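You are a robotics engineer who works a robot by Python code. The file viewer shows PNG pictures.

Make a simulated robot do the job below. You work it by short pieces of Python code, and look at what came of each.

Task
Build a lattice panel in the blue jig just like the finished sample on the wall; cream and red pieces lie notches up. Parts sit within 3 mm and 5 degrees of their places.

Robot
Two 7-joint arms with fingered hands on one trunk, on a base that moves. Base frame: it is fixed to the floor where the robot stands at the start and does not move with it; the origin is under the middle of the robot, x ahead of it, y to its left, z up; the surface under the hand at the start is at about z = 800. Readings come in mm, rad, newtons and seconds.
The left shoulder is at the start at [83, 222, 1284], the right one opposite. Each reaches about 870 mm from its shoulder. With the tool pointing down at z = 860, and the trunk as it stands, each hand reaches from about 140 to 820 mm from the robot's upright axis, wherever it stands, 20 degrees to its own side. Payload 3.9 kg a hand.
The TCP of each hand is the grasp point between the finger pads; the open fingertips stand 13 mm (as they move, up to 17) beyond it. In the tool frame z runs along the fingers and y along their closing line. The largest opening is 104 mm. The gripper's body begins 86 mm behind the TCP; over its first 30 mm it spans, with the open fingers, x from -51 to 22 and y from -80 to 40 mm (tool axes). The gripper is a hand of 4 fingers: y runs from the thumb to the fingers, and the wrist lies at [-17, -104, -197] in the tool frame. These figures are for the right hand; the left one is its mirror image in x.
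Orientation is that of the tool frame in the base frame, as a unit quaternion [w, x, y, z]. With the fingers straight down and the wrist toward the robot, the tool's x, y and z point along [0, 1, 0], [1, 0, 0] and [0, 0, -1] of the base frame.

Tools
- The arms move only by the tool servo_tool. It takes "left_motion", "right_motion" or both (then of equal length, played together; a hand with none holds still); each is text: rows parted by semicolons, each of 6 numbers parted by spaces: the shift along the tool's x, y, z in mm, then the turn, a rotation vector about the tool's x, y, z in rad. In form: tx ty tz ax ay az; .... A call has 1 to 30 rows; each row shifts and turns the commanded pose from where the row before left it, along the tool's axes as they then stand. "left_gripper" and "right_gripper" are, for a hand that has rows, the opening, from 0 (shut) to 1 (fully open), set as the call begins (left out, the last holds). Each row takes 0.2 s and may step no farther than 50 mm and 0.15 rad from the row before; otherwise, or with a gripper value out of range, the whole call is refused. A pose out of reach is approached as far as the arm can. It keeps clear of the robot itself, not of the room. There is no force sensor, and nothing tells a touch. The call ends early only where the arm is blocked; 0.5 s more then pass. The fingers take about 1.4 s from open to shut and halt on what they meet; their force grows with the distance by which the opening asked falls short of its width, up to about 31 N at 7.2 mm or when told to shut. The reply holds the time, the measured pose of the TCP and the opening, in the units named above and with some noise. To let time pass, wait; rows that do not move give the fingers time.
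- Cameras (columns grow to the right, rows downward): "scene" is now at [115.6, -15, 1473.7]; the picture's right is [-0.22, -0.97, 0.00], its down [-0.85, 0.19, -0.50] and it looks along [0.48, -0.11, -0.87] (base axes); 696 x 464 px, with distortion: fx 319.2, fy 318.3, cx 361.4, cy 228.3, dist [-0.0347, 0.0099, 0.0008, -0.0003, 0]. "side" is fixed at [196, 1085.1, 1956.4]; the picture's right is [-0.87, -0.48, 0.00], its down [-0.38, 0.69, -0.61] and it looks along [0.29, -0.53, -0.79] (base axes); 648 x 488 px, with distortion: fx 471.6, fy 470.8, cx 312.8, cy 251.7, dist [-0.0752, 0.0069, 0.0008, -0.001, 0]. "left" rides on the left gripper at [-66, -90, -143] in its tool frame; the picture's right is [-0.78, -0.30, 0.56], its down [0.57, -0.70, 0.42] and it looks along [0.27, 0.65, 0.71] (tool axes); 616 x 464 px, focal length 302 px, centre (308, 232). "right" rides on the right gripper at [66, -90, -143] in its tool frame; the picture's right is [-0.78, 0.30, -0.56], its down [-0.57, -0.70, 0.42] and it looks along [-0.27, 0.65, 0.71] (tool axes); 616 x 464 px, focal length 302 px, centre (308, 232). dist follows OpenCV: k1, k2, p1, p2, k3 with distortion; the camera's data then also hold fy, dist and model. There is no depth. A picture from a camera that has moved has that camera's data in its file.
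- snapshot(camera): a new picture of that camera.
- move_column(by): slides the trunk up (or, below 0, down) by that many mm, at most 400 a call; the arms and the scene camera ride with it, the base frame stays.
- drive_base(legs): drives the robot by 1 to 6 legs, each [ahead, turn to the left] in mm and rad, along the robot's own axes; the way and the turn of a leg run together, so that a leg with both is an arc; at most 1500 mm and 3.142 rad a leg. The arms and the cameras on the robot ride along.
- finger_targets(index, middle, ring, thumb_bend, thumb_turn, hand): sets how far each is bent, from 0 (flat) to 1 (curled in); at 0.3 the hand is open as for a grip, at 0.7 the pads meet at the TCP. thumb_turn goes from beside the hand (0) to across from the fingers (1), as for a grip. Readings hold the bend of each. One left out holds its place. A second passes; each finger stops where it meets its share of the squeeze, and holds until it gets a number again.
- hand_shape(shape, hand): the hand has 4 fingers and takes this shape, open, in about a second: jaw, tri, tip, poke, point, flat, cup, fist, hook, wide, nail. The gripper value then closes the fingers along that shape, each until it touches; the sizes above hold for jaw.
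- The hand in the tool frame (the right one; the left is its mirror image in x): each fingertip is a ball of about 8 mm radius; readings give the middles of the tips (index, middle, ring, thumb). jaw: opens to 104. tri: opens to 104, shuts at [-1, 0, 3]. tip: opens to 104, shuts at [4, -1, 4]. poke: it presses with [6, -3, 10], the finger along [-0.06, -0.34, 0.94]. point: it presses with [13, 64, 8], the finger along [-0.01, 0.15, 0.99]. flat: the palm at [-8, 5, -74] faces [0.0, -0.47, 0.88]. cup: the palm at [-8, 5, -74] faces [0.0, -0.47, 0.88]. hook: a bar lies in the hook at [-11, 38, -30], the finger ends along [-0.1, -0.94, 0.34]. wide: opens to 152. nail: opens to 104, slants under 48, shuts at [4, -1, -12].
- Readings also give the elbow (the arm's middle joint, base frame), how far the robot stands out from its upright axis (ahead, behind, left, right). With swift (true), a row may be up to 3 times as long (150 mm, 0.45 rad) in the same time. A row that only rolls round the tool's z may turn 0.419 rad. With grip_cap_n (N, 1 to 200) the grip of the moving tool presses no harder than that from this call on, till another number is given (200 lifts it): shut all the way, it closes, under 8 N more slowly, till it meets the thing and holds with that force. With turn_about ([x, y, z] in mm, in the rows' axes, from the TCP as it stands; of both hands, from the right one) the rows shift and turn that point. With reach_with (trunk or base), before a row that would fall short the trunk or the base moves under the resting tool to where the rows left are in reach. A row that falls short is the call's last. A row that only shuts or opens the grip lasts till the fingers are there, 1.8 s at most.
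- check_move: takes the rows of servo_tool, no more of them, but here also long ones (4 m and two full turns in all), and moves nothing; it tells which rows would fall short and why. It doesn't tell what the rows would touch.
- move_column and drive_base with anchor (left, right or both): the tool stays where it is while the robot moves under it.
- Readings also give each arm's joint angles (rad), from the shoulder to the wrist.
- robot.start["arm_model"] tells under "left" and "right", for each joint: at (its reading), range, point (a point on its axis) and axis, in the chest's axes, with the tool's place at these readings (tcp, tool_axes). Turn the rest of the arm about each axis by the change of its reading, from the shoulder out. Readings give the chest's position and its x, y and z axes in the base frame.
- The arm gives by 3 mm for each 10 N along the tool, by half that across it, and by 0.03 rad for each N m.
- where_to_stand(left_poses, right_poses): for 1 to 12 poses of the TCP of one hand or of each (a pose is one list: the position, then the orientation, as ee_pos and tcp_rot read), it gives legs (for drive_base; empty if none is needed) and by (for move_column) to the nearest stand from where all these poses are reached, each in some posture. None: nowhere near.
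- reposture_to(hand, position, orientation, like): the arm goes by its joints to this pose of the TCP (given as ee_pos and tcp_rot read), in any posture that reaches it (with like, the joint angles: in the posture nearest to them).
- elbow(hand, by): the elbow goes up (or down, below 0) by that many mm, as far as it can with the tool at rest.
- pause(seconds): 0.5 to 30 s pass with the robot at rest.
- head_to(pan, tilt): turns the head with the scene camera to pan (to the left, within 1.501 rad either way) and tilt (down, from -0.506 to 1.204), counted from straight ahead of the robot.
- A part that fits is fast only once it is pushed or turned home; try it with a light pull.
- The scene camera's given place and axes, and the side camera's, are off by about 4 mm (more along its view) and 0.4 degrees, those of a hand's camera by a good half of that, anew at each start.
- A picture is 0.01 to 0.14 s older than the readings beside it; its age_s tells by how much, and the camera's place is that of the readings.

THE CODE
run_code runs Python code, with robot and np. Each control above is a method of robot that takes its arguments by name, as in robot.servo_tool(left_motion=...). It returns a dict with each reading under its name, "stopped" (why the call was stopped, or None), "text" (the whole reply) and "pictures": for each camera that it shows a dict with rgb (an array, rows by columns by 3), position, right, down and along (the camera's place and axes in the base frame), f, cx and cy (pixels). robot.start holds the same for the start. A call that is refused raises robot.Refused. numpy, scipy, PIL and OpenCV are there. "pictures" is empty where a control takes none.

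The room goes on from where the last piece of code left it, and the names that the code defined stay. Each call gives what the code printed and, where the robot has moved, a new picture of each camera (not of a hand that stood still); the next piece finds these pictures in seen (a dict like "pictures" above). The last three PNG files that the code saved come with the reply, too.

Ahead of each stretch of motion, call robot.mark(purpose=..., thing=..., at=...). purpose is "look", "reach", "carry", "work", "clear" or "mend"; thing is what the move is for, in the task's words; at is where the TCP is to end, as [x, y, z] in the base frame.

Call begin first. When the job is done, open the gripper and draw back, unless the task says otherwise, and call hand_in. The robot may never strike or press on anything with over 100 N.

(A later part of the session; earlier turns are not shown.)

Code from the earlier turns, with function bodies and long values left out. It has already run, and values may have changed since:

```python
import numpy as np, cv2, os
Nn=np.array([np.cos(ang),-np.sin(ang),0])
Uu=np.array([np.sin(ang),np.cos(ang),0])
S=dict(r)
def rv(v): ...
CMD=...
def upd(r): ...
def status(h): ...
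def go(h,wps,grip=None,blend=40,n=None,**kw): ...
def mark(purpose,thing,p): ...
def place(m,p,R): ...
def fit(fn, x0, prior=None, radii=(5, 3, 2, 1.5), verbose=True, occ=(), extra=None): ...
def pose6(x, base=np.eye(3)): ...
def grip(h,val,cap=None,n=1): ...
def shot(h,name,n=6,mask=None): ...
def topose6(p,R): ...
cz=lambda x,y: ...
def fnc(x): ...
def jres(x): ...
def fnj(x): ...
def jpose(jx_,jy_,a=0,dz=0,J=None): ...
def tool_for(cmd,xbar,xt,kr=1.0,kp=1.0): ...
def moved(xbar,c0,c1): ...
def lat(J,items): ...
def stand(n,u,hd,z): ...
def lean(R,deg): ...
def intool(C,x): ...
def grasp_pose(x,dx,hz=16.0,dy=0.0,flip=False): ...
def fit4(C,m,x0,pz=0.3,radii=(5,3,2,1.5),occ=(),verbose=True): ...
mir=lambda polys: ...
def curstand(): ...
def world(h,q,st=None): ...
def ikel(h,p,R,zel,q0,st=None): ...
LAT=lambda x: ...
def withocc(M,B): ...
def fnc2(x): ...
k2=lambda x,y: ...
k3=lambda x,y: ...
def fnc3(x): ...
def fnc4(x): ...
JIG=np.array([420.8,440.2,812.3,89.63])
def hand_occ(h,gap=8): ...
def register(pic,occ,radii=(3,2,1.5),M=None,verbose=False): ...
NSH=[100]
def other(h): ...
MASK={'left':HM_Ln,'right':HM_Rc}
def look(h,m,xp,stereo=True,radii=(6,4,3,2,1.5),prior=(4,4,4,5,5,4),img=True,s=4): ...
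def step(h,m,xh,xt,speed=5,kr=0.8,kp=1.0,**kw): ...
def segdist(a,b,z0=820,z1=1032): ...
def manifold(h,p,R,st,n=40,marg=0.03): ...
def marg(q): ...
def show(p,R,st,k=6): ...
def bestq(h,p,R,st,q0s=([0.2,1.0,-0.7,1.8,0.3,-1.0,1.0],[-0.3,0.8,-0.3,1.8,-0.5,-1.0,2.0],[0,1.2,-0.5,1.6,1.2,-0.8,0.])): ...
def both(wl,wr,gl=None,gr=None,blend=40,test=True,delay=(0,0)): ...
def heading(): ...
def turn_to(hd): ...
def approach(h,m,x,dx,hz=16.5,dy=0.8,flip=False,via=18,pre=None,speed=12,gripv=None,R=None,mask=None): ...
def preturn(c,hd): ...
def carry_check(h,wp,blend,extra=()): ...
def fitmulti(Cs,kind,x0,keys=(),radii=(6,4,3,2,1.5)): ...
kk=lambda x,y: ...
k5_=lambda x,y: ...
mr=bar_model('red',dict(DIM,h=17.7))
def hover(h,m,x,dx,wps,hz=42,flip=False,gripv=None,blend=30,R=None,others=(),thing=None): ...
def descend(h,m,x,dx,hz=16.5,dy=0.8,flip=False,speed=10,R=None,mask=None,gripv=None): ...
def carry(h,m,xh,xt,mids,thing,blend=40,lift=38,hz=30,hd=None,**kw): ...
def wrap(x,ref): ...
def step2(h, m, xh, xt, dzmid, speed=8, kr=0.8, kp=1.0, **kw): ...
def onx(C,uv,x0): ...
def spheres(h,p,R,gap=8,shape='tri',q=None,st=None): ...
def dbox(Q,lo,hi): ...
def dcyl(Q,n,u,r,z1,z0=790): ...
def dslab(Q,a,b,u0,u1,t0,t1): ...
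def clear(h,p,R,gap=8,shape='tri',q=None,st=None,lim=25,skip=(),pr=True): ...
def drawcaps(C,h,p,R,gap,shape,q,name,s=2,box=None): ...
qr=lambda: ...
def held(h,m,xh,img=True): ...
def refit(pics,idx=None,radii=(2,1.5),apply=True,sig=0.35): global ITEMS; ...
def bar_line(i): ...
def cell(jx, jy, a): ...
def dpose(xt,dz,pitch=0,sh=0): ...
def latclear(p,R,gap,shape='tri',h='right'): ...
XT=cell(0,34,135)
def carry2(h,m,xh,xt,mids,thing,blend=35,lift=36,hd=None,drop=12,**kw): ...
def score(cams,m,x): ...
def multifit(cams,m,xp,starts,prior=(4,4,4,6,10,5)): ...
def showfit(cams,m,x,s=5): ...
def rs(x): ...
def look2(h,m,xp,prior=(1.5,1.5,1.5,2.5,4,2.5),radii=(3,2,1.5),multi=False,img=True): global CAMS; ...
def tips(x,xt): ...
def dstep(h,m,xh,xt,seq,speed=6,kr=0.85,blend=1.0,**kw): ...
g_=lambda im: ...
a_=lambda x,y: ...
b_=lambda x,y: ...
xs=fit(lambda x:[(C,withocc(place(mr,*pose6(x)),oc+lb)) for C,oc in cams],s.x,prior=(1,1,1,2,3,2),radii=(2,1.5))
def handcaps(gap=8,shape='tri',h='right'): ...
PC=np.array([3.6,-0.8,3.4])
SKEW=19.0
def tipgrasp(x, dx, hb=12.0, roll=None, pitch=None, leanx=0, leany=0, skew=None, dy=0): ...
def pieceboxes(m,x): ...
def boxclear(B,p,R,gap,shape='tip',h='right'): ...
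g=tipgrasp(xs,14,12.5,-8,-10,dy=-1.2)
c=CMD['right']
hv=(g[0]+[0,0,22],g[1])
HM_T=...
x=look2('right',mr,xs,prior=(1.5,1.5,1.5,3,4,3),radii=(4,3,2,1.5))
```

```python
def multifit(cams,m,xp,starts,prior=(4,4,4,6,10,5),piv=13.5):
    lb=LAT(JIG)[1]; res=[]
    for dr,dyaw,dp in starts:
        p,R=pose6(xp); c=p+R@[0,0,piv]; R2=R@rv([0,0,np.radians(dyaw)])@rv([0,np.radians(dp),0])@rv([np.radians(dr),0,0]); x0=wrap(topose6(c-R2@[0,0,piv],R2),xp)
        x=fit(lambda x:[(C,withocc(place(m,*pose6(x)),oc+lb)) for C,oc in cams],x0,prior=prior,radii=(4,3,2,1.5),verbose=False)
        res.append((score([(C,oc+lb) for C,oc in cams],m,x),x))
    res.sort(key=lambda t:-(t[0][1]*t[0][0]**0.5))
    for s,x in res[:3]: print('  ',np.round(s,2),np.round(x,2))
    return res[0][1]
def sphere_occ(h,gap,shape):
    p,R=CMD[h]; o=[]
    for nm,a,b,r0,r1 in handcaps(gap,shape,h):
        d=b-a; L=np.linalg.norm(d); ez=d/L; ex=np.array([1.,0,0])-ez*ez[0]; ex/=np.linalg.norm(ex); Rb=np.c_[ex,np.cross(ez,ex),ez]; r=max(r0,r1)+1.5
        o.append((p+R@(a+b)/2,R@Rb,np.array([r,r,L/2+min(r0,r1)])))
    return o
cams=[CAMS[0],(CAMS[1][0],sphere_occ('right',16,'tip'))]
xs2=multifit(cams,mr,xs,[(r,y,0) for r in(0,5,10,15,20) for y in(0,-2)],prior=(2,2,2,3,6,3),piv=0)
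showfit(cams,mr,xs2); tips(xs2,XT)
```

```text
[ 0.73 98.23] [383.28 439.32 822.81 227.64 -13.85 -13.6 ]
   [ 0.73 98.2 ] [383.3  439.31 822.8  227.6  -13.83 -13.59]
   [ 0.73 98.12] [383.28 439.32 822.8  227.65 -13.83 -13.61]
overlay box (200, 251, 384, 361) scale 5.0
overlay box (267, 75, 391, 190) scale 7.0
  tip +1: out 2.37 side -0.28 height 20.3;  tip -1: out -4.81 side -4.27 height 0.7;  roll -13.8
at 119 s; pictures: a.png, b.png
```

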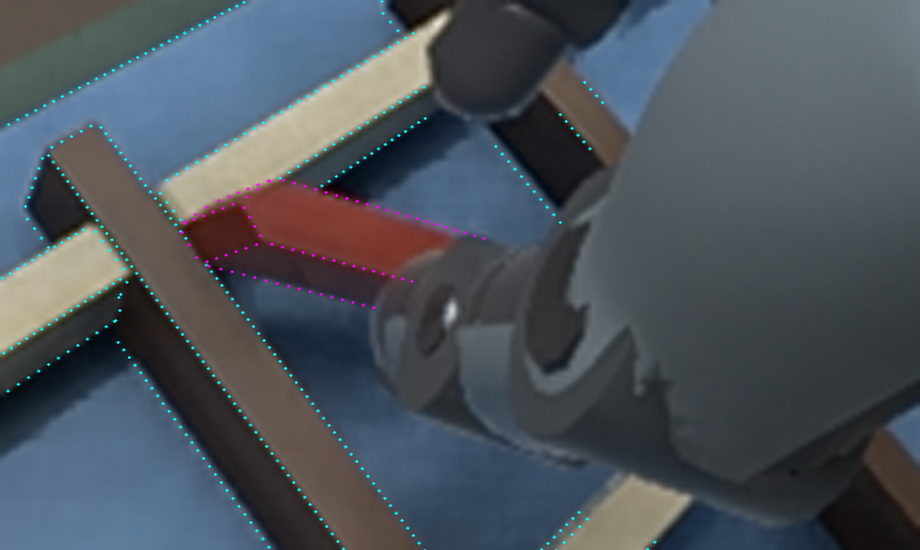

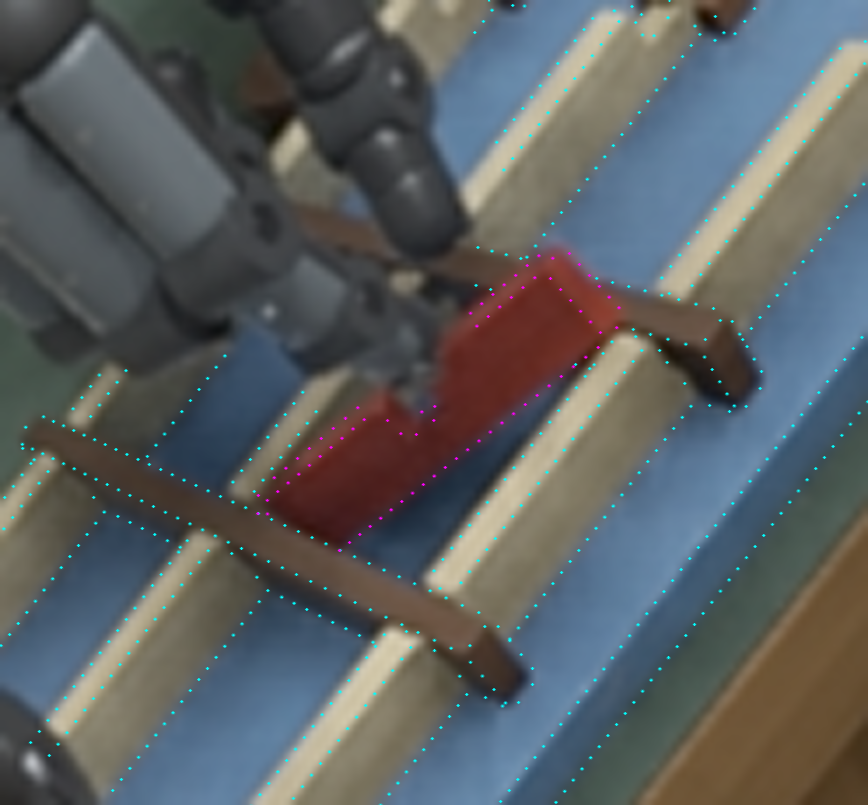

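```python
xs=xs2; PC=np.array([4.0,-1.2,3.6])
g=tipgrasp(xs,13,12.8,-9,-10,dy=-0.6)
print(latclear(*g,17,'tip'),[boxclear(pieceboxes(mr,xs),g[0]+[0,0,z],g[1],17) for z in(0,4,8,12)])
go('right',[(g[0]+[0,0,12],g[1],10),(g[0],g[1],6)],blend=2)
def look2(h,m,xp,prior=(1.5,1.5,1.5,2.5,4,2.5),radii=(3,2,1.5),multi=False,img=True,stereo=True):
    NSH[0]+=1; A=shot(h,'%s%d'%(h[0],NSH[0]),mask=MASK[h]); hb=place(m,*pose6(xp))[1]
    CA,dA=register(A,hb); cams=[(CA,[])]
    if stereo:
        o=other(h); B=shot(o,'%s%d'%(o[0],NSH[0]),mask=MASK[o]); ho=sphere_occ(h,max(S[h+'_finger_gap'],3),'tri' if S[h+'_shape']=='tri' else 'tip'); CB,dB=register(B,hb+ho+hand_occ(h)); cams.append((CB,ho))
    lb=LAT(JIG)[1]
    if multi: xp=multifit(cams,m,xp,[(0,0,0),(-6,0,0),(6,0,0),(0,4,0),(0,-4,0),(0,0,4),(0,0,-4),(6,4,0),(-6,-4,0),(6,-4,0),(-6,4,0)],prior=(2,2,1.5,4,6,4),piv=12); radii=(2,1.5)
    x=fit(lambda x:[(C,withocc(place(m,*pose6(x)),oc+lb)) for C,oc in cams],xp,prior=prior,radii=radii)
    Rt=CA['Rt']; p,R=pose6(x); o_=Rt.T@(p-CA['tcp']-dA); R_=Rt.T@R
    pc=R.T@(CA['tcp']+dA+Rt@PC-p)
    print(' in tool',np.round(o_,1),'axis',np.round(R_[:,0],3),'up',np.round(R_[:,2],3),'pinch at',np.round(pc,1),'score %.2f'%score([(C,oc+lb) for C,oc in cams],m,x)[0])
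    if img: showfit(cams,m,x)
    global CAMS; CAMS=cams
    return x
x=look2('right',mr,xs); tips(x,XT); print(np.round(x-xs,2))
```

```text
{'index': 6.0, 'middle': 31.5, 'thumb': 1.4} [{'index': 5.6, 'middle': 23.0, 'thumb': 3.0}, {'index': 6.6, 'middle': 26.9, 'thumb': 2.1}, {'index': 7.5, 'middle': 30.8, 'thumb': 2.4}, {'index': 9.0, 'middle': 34.8, 'thumb': 3.8}]
right t 120.5 nu [382.  434.5 839.6] yaw 117.21 err [-0.3  1.  -1.2] rot [ 0.03  0.35 -0.06] gap 16.3 stopped None
   tips [[8.7, 15.7, 4.7], [-10.4, -3.5, -45.6], [-29.8, -7.3, -54.4], [0.6, -18.9, 3.1]] q [0.979, 0.497, -1.197, 1.199, 1.78, -0.78, -0.661] elbow [ 443.4   31.8 1147.5] chest [-0.9, 1.1, 1276.1]
 reg right [ 0.5 -0.7 -0.4] [-0.03  0.08 -0.01]
 reg left [ 1.  -0.3  0.5] [-0.01 -0.    0.03]
fit n [88, 42] rms 0.77 x [383.38, 439.3, 822.64, 227.03, -14.23, -13.65] sd [0.1, 0.11, 0.1, 0.19, 0.25, 0.19]
 in tool [-7.2  3.3 16.5] axis [ 0.951 -0.304 -0.054] up [-0.077 -0.064 -0.995] pinch at [12.7 -0.1 12.3] score 0.75
overlay box (206, 234, 398, 352) scale 5.0
overlay box (267, 75, 391, 190) scale 7.0
  tip +1: out 2.33 side -0.62 height 20.2;  tip -1: out -4.75 side -3.75 height 0.5;  roll -14.2
[ 0.1  -0.03 -0.17 -0.61 -0.38 -0.05]
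at 121 s; pictures: scene, right, side, a.png, b.png
```

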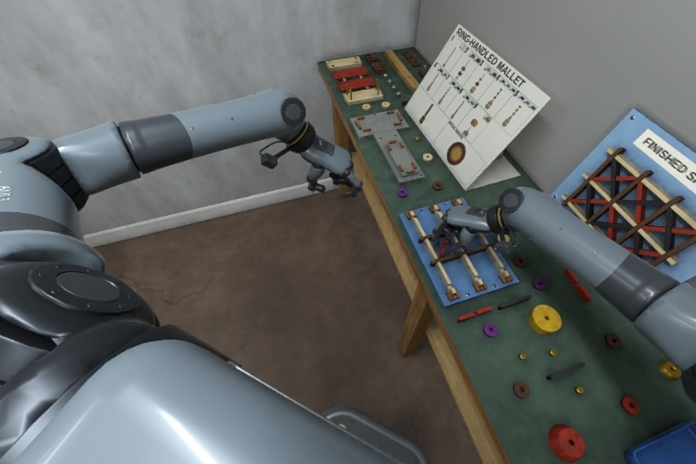

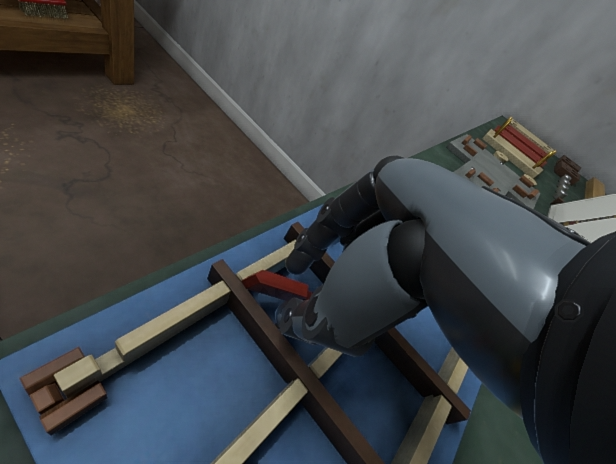

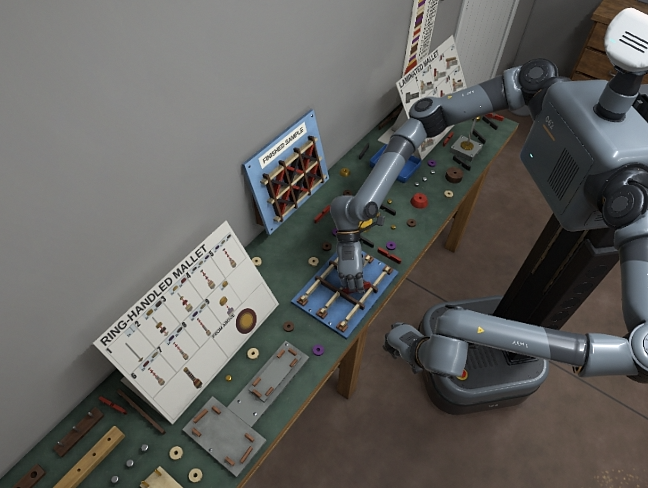

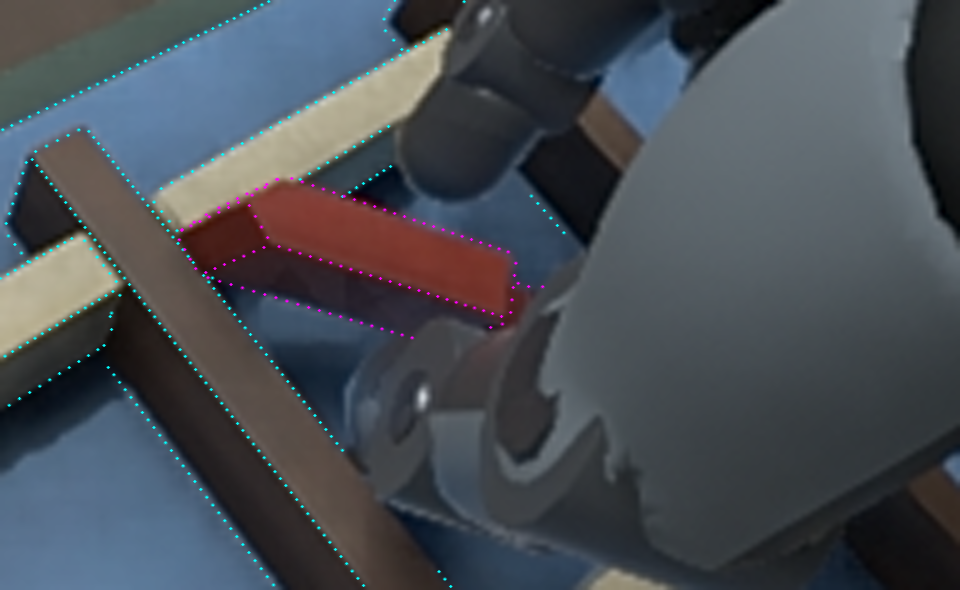

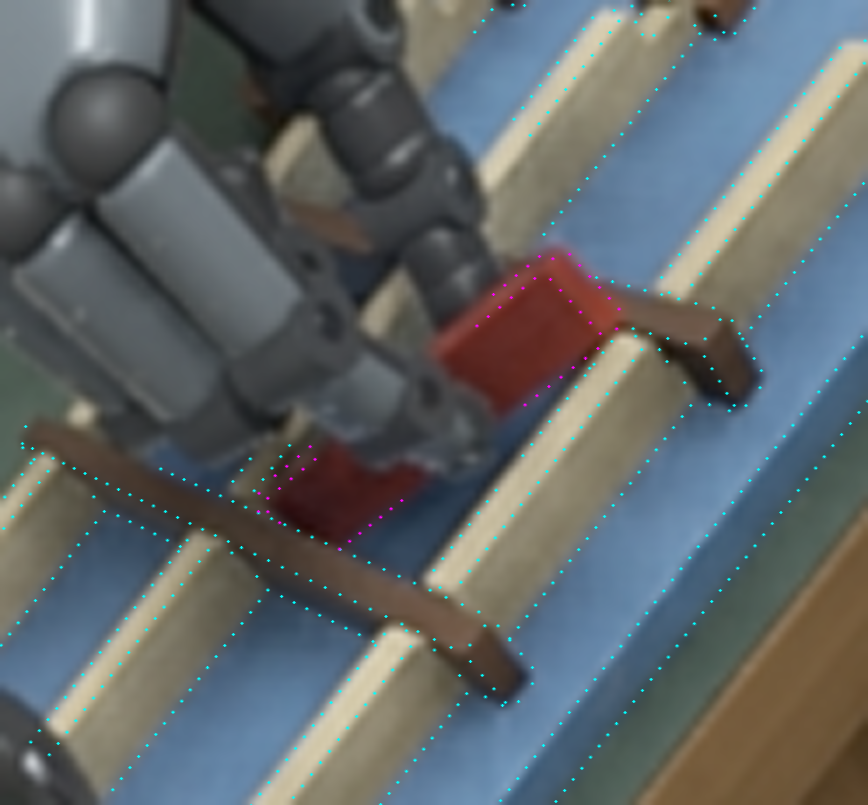

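```python
grip('right',0,9,n=2)
HM_Tc=[[(616,262),(496,185),(406,153),(336,185),(283,265),(284,274),(318,283),(314,290),(298,284),(280,296),(278,330),(314,345),(366,360),(436,325),(546,464),(616,464)]]
MASK['right']=HM_Tc
xh=look2('right',mr,x,multi=True); tips(xh,XT)
```

```text
right t 122.2 nu [381.9 434.2 839.7] yaw 117.21 err [-0.4  0.7 -1.1] rot [ 0.03  0.35 -0.06] gap 2.1 stopped None
   tips [[7.8, 6.0, 3.7], [-10.5, -2.9, -52.6], [-29.4, -7.3, -61.4], [-1.2, -11.1, 3.0]] q [0.979, 0.497, -1.199, 1.201, 1.778, -0.778, -0.66] elbow [ 438.9   26.9 1149.5] chest [-0.8, 0.9, 1276.1]
 reg right [ 0.5 -1.  -0.5] [-0.04  0.12 -0.05]
 reg left [ 1.2 -0.6  0.5] [-0.01 -0.01  0.02]
   [ 0.83 95.32] [384.28 438.24 822.75 230.1   -7.25 -14.54]
   [ 0.83 95.25] [384.28 438.25 822.76 230.12  -7.26 -14.5 ]
   [ 0.83 95.17] [384.27 438.29 822.76 230.14  -7.31 -14.46]
fit n [72, 40] rms 0.65 x [384.31, 438.23, 822.74, 230.09, -7.15, -14.54] sd [0.12, 0.14, 0.11, 0.24, 0.32, 0.22]
 in tool [-7.6  2.3 16.2] axis [ 0.934 -0.35  -0.079] up [-0.057  0.073 -0.996] pinch at [13.1 -0.2 11.6] score 0.83
overlay box (206, 234, 398, 351) scale 5.0
overlay box (267, 74, 390, 191) scale 7.0
  tip +1: out 2.12 side 2.94 height 20.9;  tip -1: out -5.14 side -4.49 height -0.0;  roll -7.2
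at 122 s; pictures: scene, right, side, a.png, b.png
```

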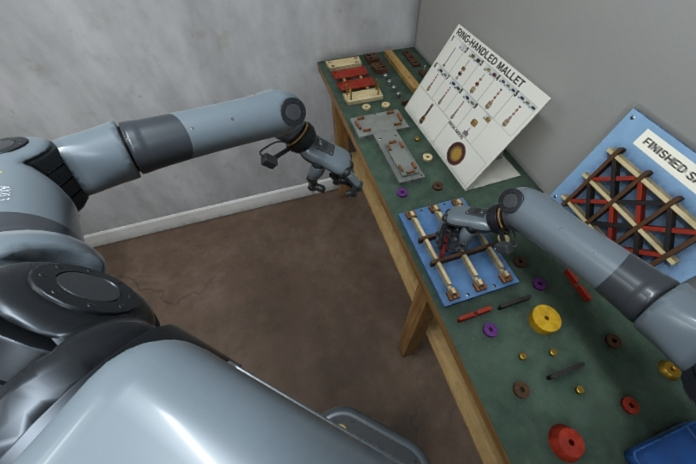

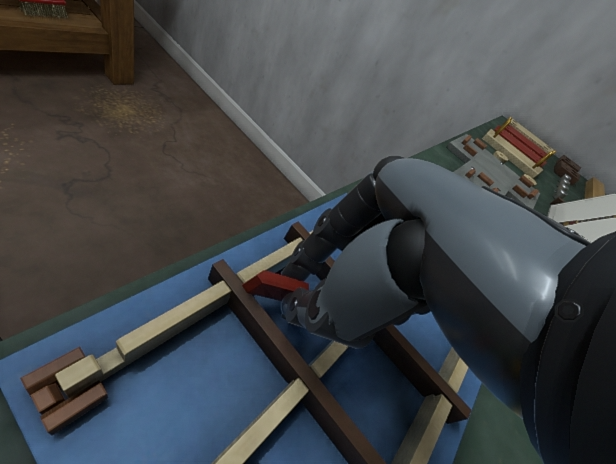

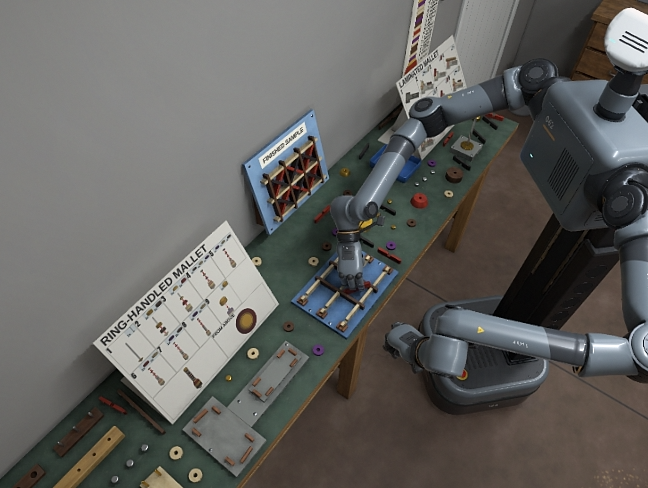

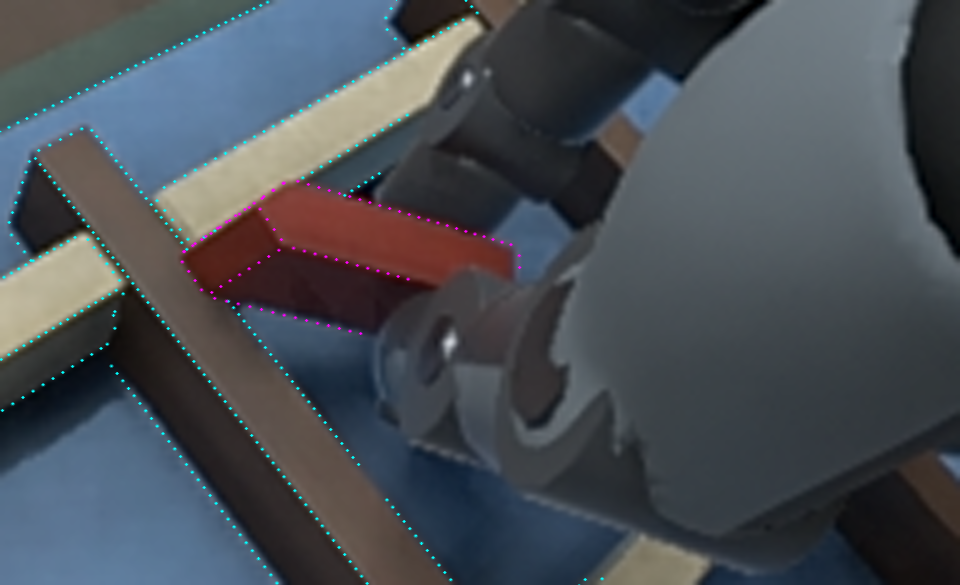

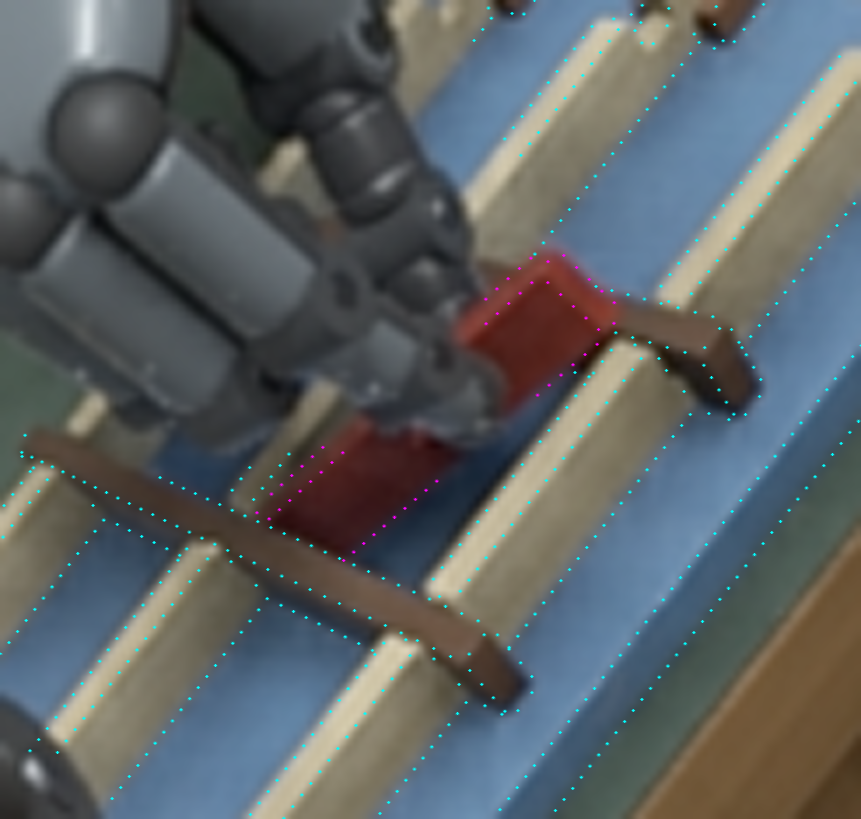

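```python
def dstep(h,m,xh,xt,seq,speed=6,kr=1.0,blend=1.0,pre=(),**kw):
    c0=CMD[h]; cs=[tool_for(c0,xh,dpose(xt,*s),kr) for s in seq]
    go(h,list(pre)+[(c[0],c[1],speed) for c in cs],blend=blend)
    x=look2(h,m,wrap(moved(xh,c0,cs[-1]),xt),**kw); tips(x,xt); return x
c=CMD['right']; mark('mend','red piece',tool_for(c,xh,dpose(XT,6))[0])
xh=dstep('right',mr,xh,XT,[(19,-4.5,1.0)],speed=4,pre=[(c[0]+[0,0,2.5],c[1],3)],multi=True)
```

```text
right t 123.3 nu [380.3 434.1 847.8] yaw 114.03 err [-0.4 -0.2 -0.5] rot [0.02 0.6  0.07] gap 2.0 stopped None
   tips [[7.8, 6.0, 3.7], [-11.3, -1.7, -58.2], [-30.5, -4.1, -65.2], [-1.1, -10.3, 1.5]] q [1.045, 0.611, -1.426, 1.471, 1.34, -0.541, -0.171] elbow [ 461.6   14.9 1171. ] chest [-0.1, 0.6, 1277.5]
 reg right [ 0.1 -0.6  0.6] [-0.02  0.09  0.03]
 reg left [ 0.7 -0.5  0.8] [-0.01 -0.    0.02]
   [ 0.8  97.53] [385.17 439.75 831.67 228.21   1.42  -5.9 ]
   [ 0.8  97.52] [385.17 439.74 831.68 228.21   1.44  -5.91]
   [ 0.8  97.43] [385.18 439.73 831.67 228.19   1.47  -5.92]
fit n [73, 42] rms 0.65 x [385.16, 439.74, 831.66, 228.23, 1.44, -5.94] sd [0.1, 0.12, 0.12, 0.17, 0.29, 0.21]
 in tool [-7.2  2.9 16.8] axis [ 0.909 -0.403 -0.104] up [-0.065  0.111 -0.992] pinch at [13.2  0.1 12. ] score 0.80
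overlay box (206, 236, 396, 347) scale 5.0
overlay box (261, 73, 389, 185) scale 7.0
  tip +1: out 1.67 side 1.22 height 23.7;  tip -1: out -2.27 side -3.72 height 15.0;  roll 1.4
at 123 s; pictures: scene, right, side, a.png, b.png
```

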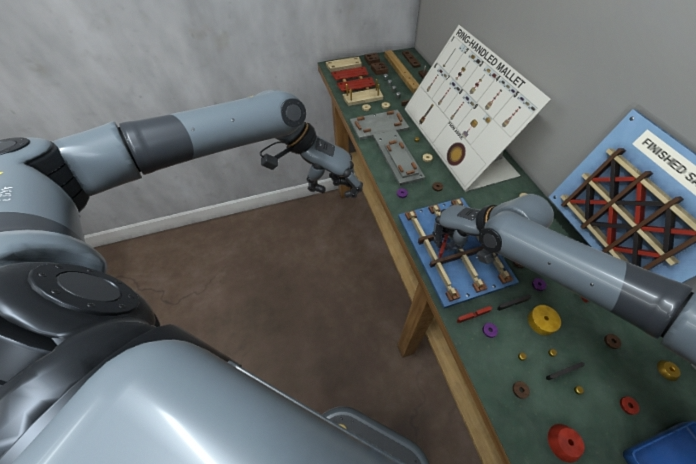

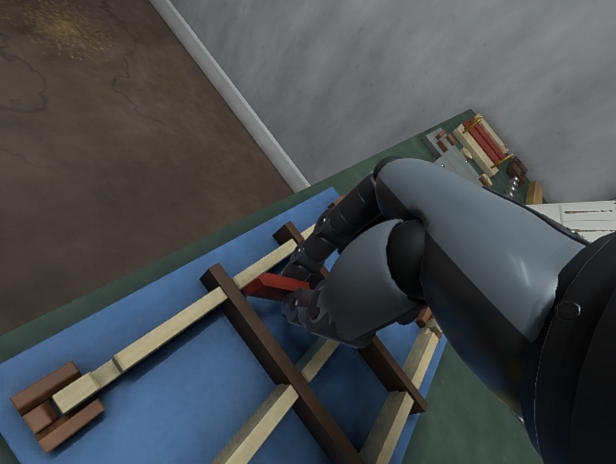

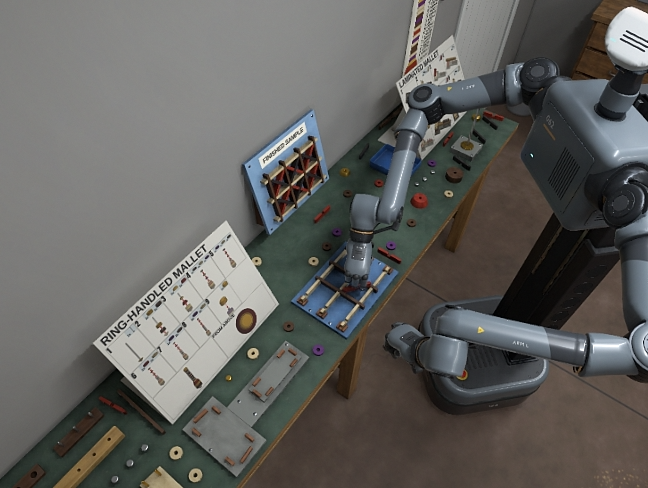

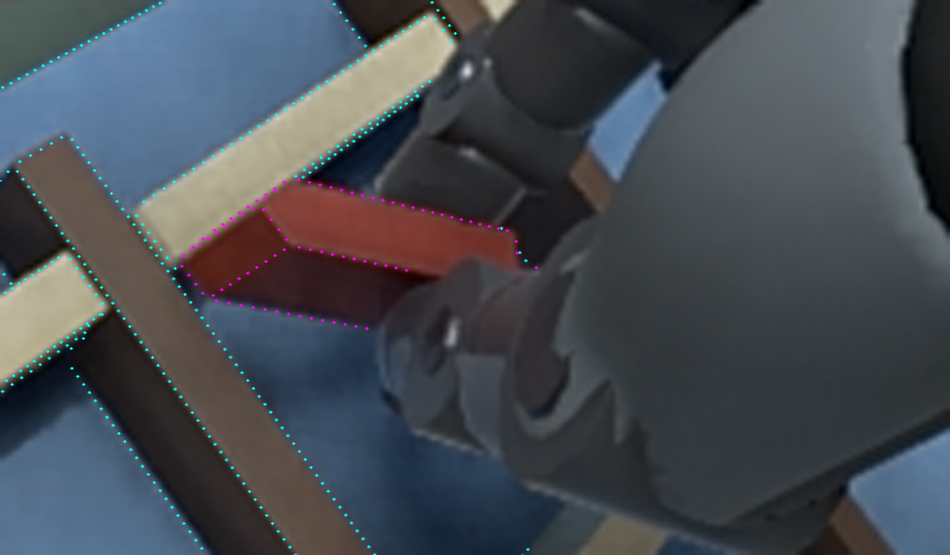

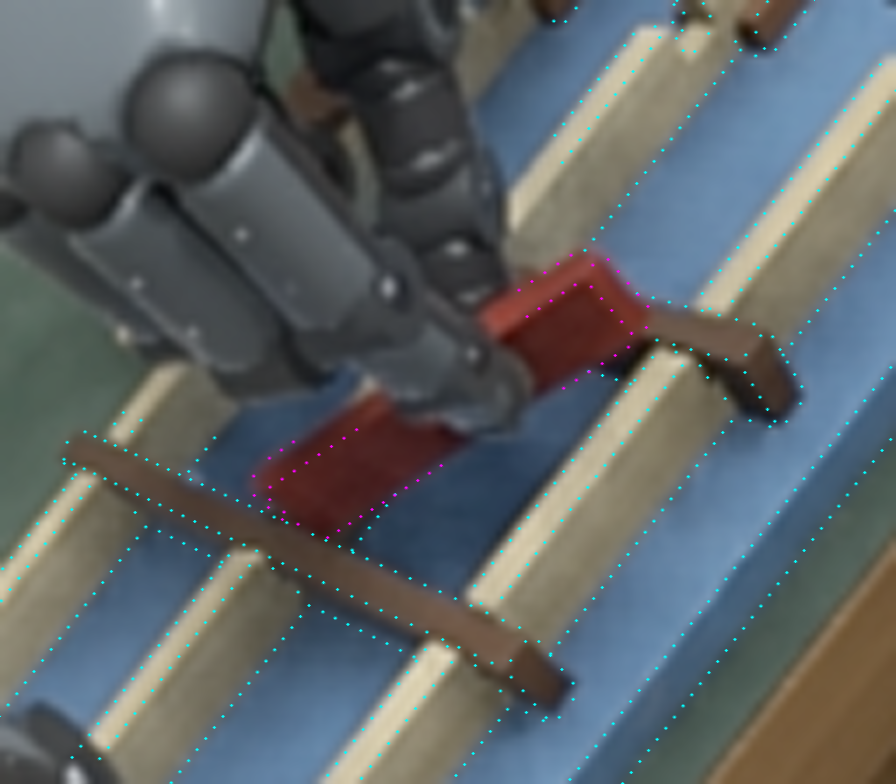

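```python
xa=np.array(xh); xa[3]+=1.0
xh=dstep('right',mr,xa,XT,[(18.8,-4,0.3)],speed=3,multi=True)
```

```text
right t 123.9 nu [382.4 434.1 848.5] yaw 109.45 err [ 0.2 -0.2  1. ] rot [ 0.44  0.38 -0.04] gap 2.0 stopped None
   tips [[7.8, 6.0, 3.7], [-11.3, -1.7, -58.2], [-30.5, -4.1, -65.2], [-1.1, -10.3, 1.5]] q [0.995, 0.637, -1.424, 1.522, 1.126, -0.485, 0.037] elbow [4.6470e+02 3.0000e-01 1.1634e+03] chest [0.1, 0.1, 1277.6]
 reg right [ 0.2 -0.8 -0.6] [-0.04  0.11 -0.04]
 reg left [ 1.  -0.3  0.6] [-0.   -0.    0.02]
   [ 0.78 97.19] [ 3.8765e+02  4.4054e+02  8.3080e+02  2.2574e+02 -2.7000e-01 -3.1600e+00]
   [ 0.78 97.11] [ 3.8762e+02  4.4057e+02  8.3079e+02  2.2579e+02 -2.9000e-01 -3.1200e+00]
   [ 0.78 96.53] [ 3.8766e+02  4.4055e+02  8.3080e+02  2.2573e+02 -2.7000e-01 -3.1500e+00]
fit n [73, 45] rms 0.68 x [387.64, 440.56, 830.78, 225.78, -0.31, -3.2] sd [0.1, 0.11, 0.12, 0.18, 0.27, 0.22]
 in tool [-7.3  3.2 16.7] axis [ 0.896 -0.434 -0.096] up [-0.056  0.105 -0.993] pinch at [13.3 -0.2 11.9] score 0.78
overlay box (206, 238, 396, 345) scale 5.0
overlay box (259, 75, 389, 184) scale 7.0
  tip +1: out -0.45 side 0.61 height 20.8;  tip -1: out 0.30 side -0.78 height 16.1;  roll -0.3
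at 124 s; pictures: scene, right, side, a.png, b.png
```

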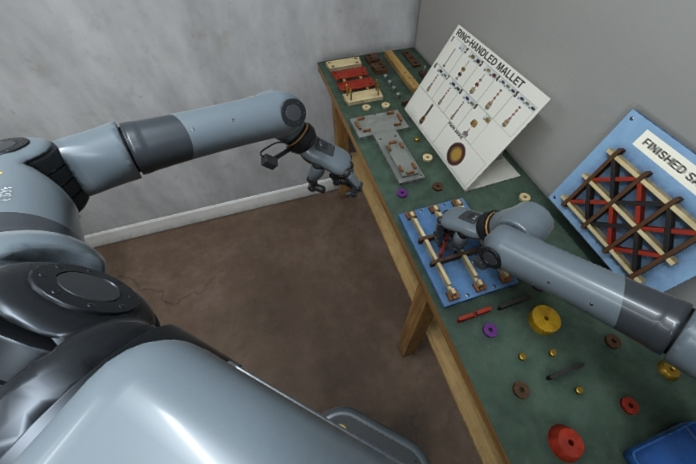

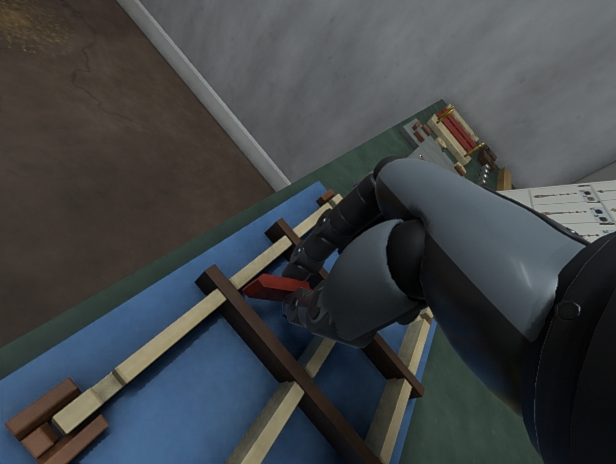

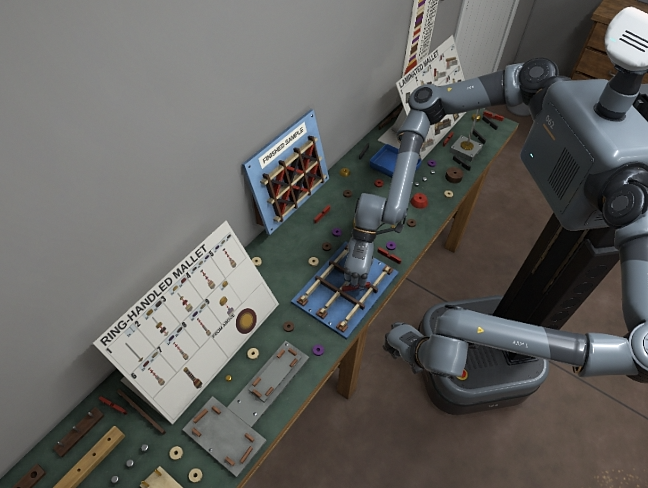

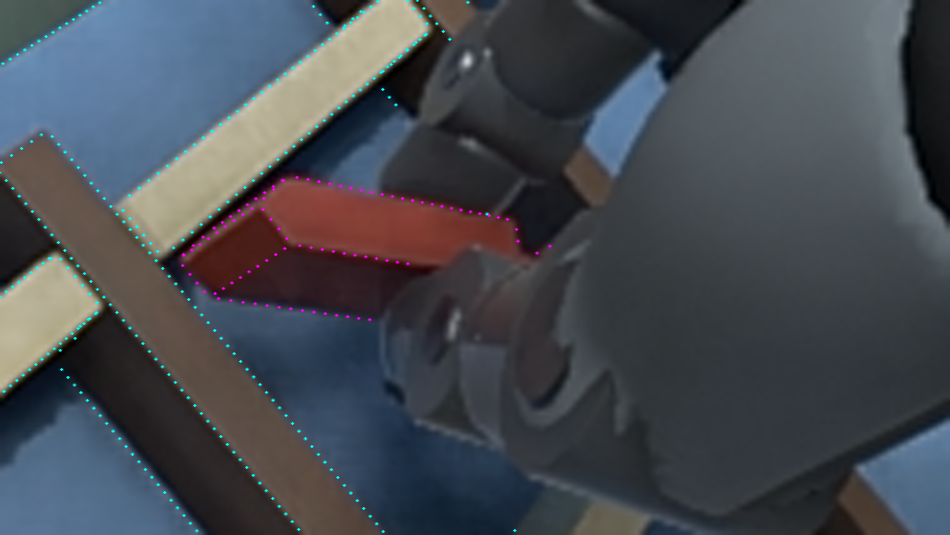

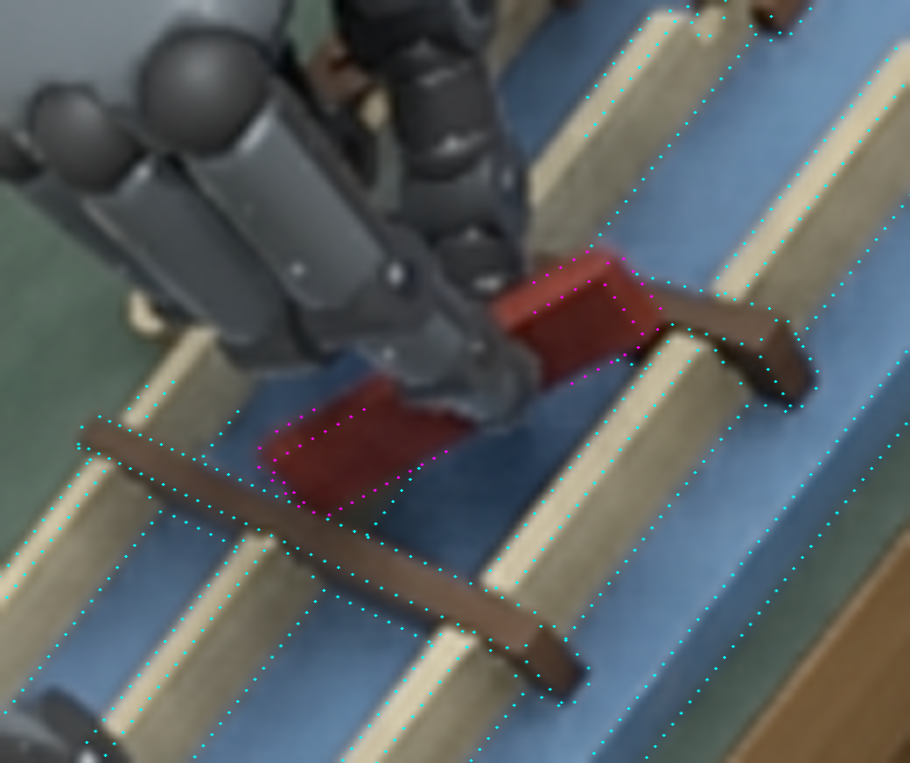

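```python
np.set_printoptions(suppress=True)
for dz in(9,7,5,3):
    c1=tool_for(CMD['right'],xh,dpose(XT,dz)); print(dz,latclear(*c1,2,'tip'),latclear(*c1,12,'tip'),latclear(*c1,16,'tip'))
xh=dstep('right',mr,xh,XT,[(15,0,-0.3),(6.5,0,0)],speed=3)
```

```text
9 {'index': 6.8, 'middle': 33.5, 'thumb': 4.8} {'index': 5.3, 'middle': 33.5, 'thumb': 1.2} {'index': 4.8, 'middle': 33.5, 'thumb': -0.7}
7 {'index': 6.5, 'middle': 31.7, 'thumb': 3.5} {'index': 4.9, 'middle': 31.7, 'thumb': 0.1} {'index': 4.3, 'middle': 31.7, 'thumb': -1.2}
5 {'index': 6.0, 'middle': 29.8, 'thumb': 2.3} {'index': 4.8, 'middle': 29.8, 'thumb': -1.4} {'index': 4.1, 'middle': 29.8, 'thumb': -2.7}
3 {'index': 5.3, 'middle': 28.0, 'thumb': 1.4} {'index': 4.0, 'middle': 28.0, 'thumb': -2.7} {'index': 3.5, 'middle': 28.0, 'thumb': -4.2}
right t 125.6 nu [380.4 433.9 834.6] yaw 108.79 err [-0.8  0.5 -0.4] rot [0.04 0.63 0.02] gap 2.2 stopped None
   tips [[7.8, 6.0, 3.7], [-11.3, -1.7, -58.2], [-30.5, -4.1, -65.2], [-1.1, -10.3, 1.5]] q [0.929, 0.62, -1.412, 1.517, 0.939, -0.464, 0.131] elbow [ 458.8   -6.2 1146.7] chest [0.1, 0.7, 1277.5]
 reg right [-0.  -0.9 -1. ] [ 0.03  0.05 -0.01]
 reg left [1.1 0.  0.9] [-0.01  0.02  0.02]
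fit n [47, 28] rms 0.56 x [387.05, 438.94, 817.64, 223.13, 3.31, -0.6] sd [0.16, 0.2, 0.12, 0.2, 0.72, 0.23]
 in tool [-7.2  2.1 16.6] axis [ 0.907 -0.409 -0.098] up [-0.036  0.157 -0.987] pinch at [12.8 -0.1 11.9] score 0.83
overlay box (205, 236, 395, 348) scale 5.0
overlay box (266, 83, 395, 187) scale 7.0
  tip +1: out 1.17 side -0.57 height 5.8;  tip -1: out -1.21 side 1.88 height 4.9;  roll 3.3
at 126 s; pictures: scene, right, side, a.png, b.png
```

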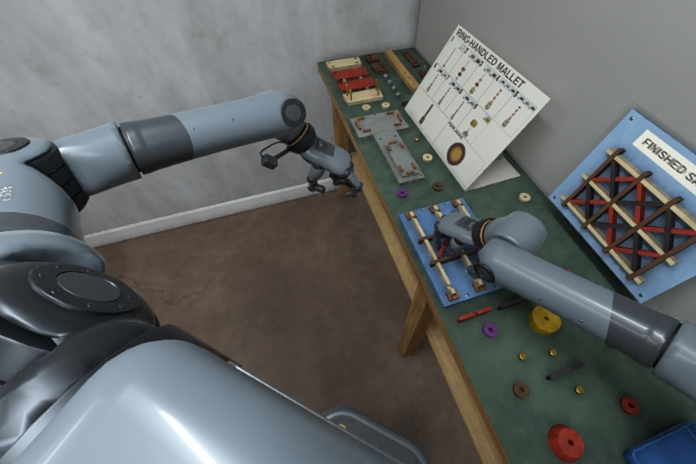

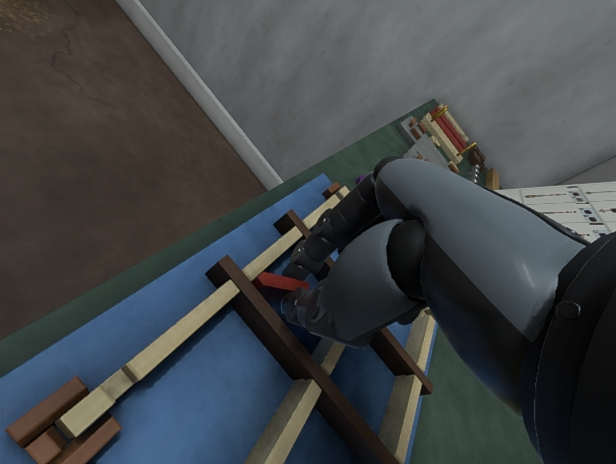

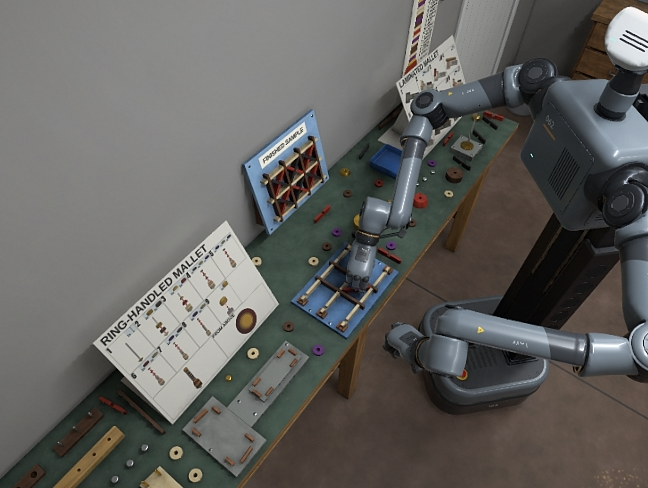

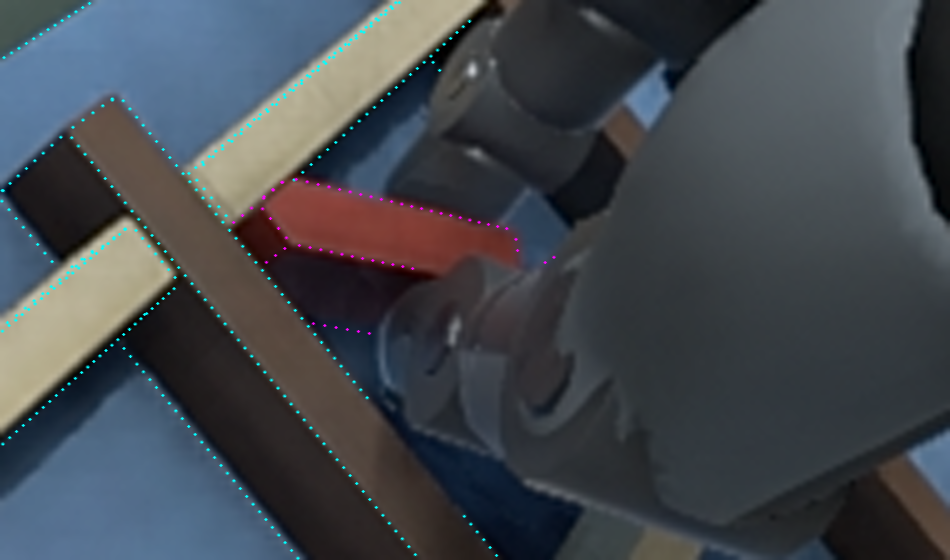

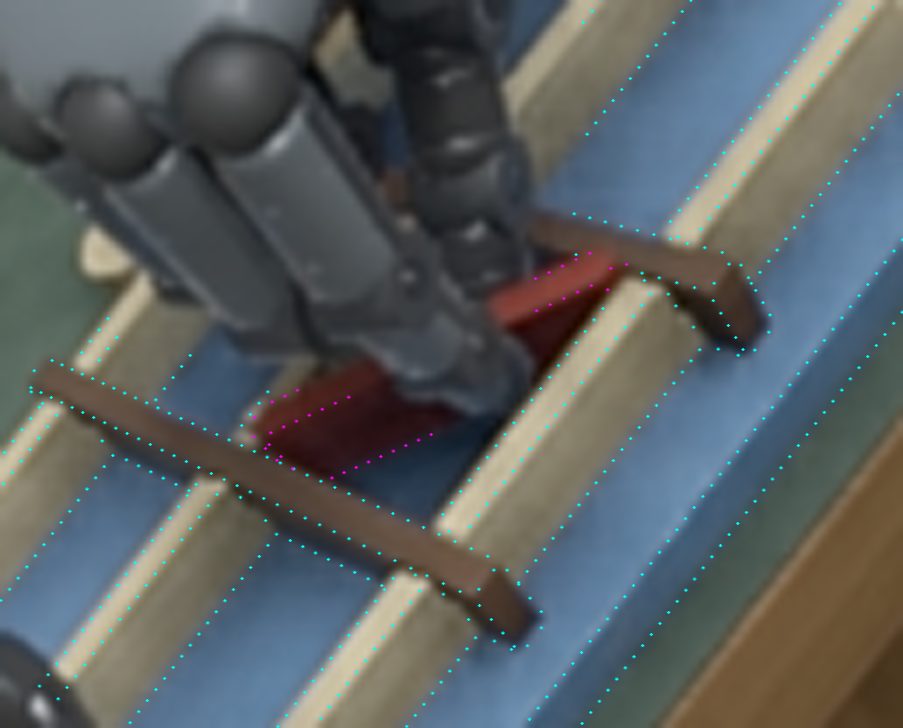

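```python
c=CMD['right']; mark('clear','red piece',c[0]+[0,0,30])
grip('right',0.115)
MASK['right']=HM_Tc+HM_T
x=look2('right',mr,dpose(XT,0),prior=(1,1,2,1.5,3,2),radii=(4,3,2,1.5)); tips(x,XT)
```

```text
right t 126.9 nu [380.4 433.9 834.8] yaw 108.79 err [-0.8  0.5 -0.2] rot [0.04 0.63 0.02] gap 12.8 stopped None
   tips [[8.2, 13.1, 3.9], [-11.7, -3.8, -50.5], [-29.6, -7.2, -57.6], [0.0, -14.9, 3.3]] q [0.93, 0.62, -1.412, 1.517, 0.937, -0.466, 0.131] elbow [ 458.8   -6.2 1146.7] chest [0.1, 0.7, 1277.5]
 reg right [ 0.  -0.6 -0.9] [0.02 0.06 0.  ]
 reg left [1.1 0.  0.8] [-0.01  0.02  0.02]
fit n [39, 26] rms 0.55 x [386.86, 439.92, 812.67, 223.02, 0.41, 0.14] sd [0.16, 0.19, 0.14, 0.23, 0.49, 0.26]
 in tool [-6.9  2.3 21.8] axis [ 0.909 -0.408 -0.086] up [-0.046  0.106 -0.993] pinch at [12.9  0.  17.2] score 0.89
overlay box (201, 240, 391, 349) scale 5.0
overlay box (267, 86, 397, 189) scale 7.0
  tip +1: out 0.62 side -1.48 height 0.3;  tip -1: out -0.66 side 1.13 height 0.5;  roll 0.4
at 127 s; pictures: scene, right, side, a.png, b.png
```

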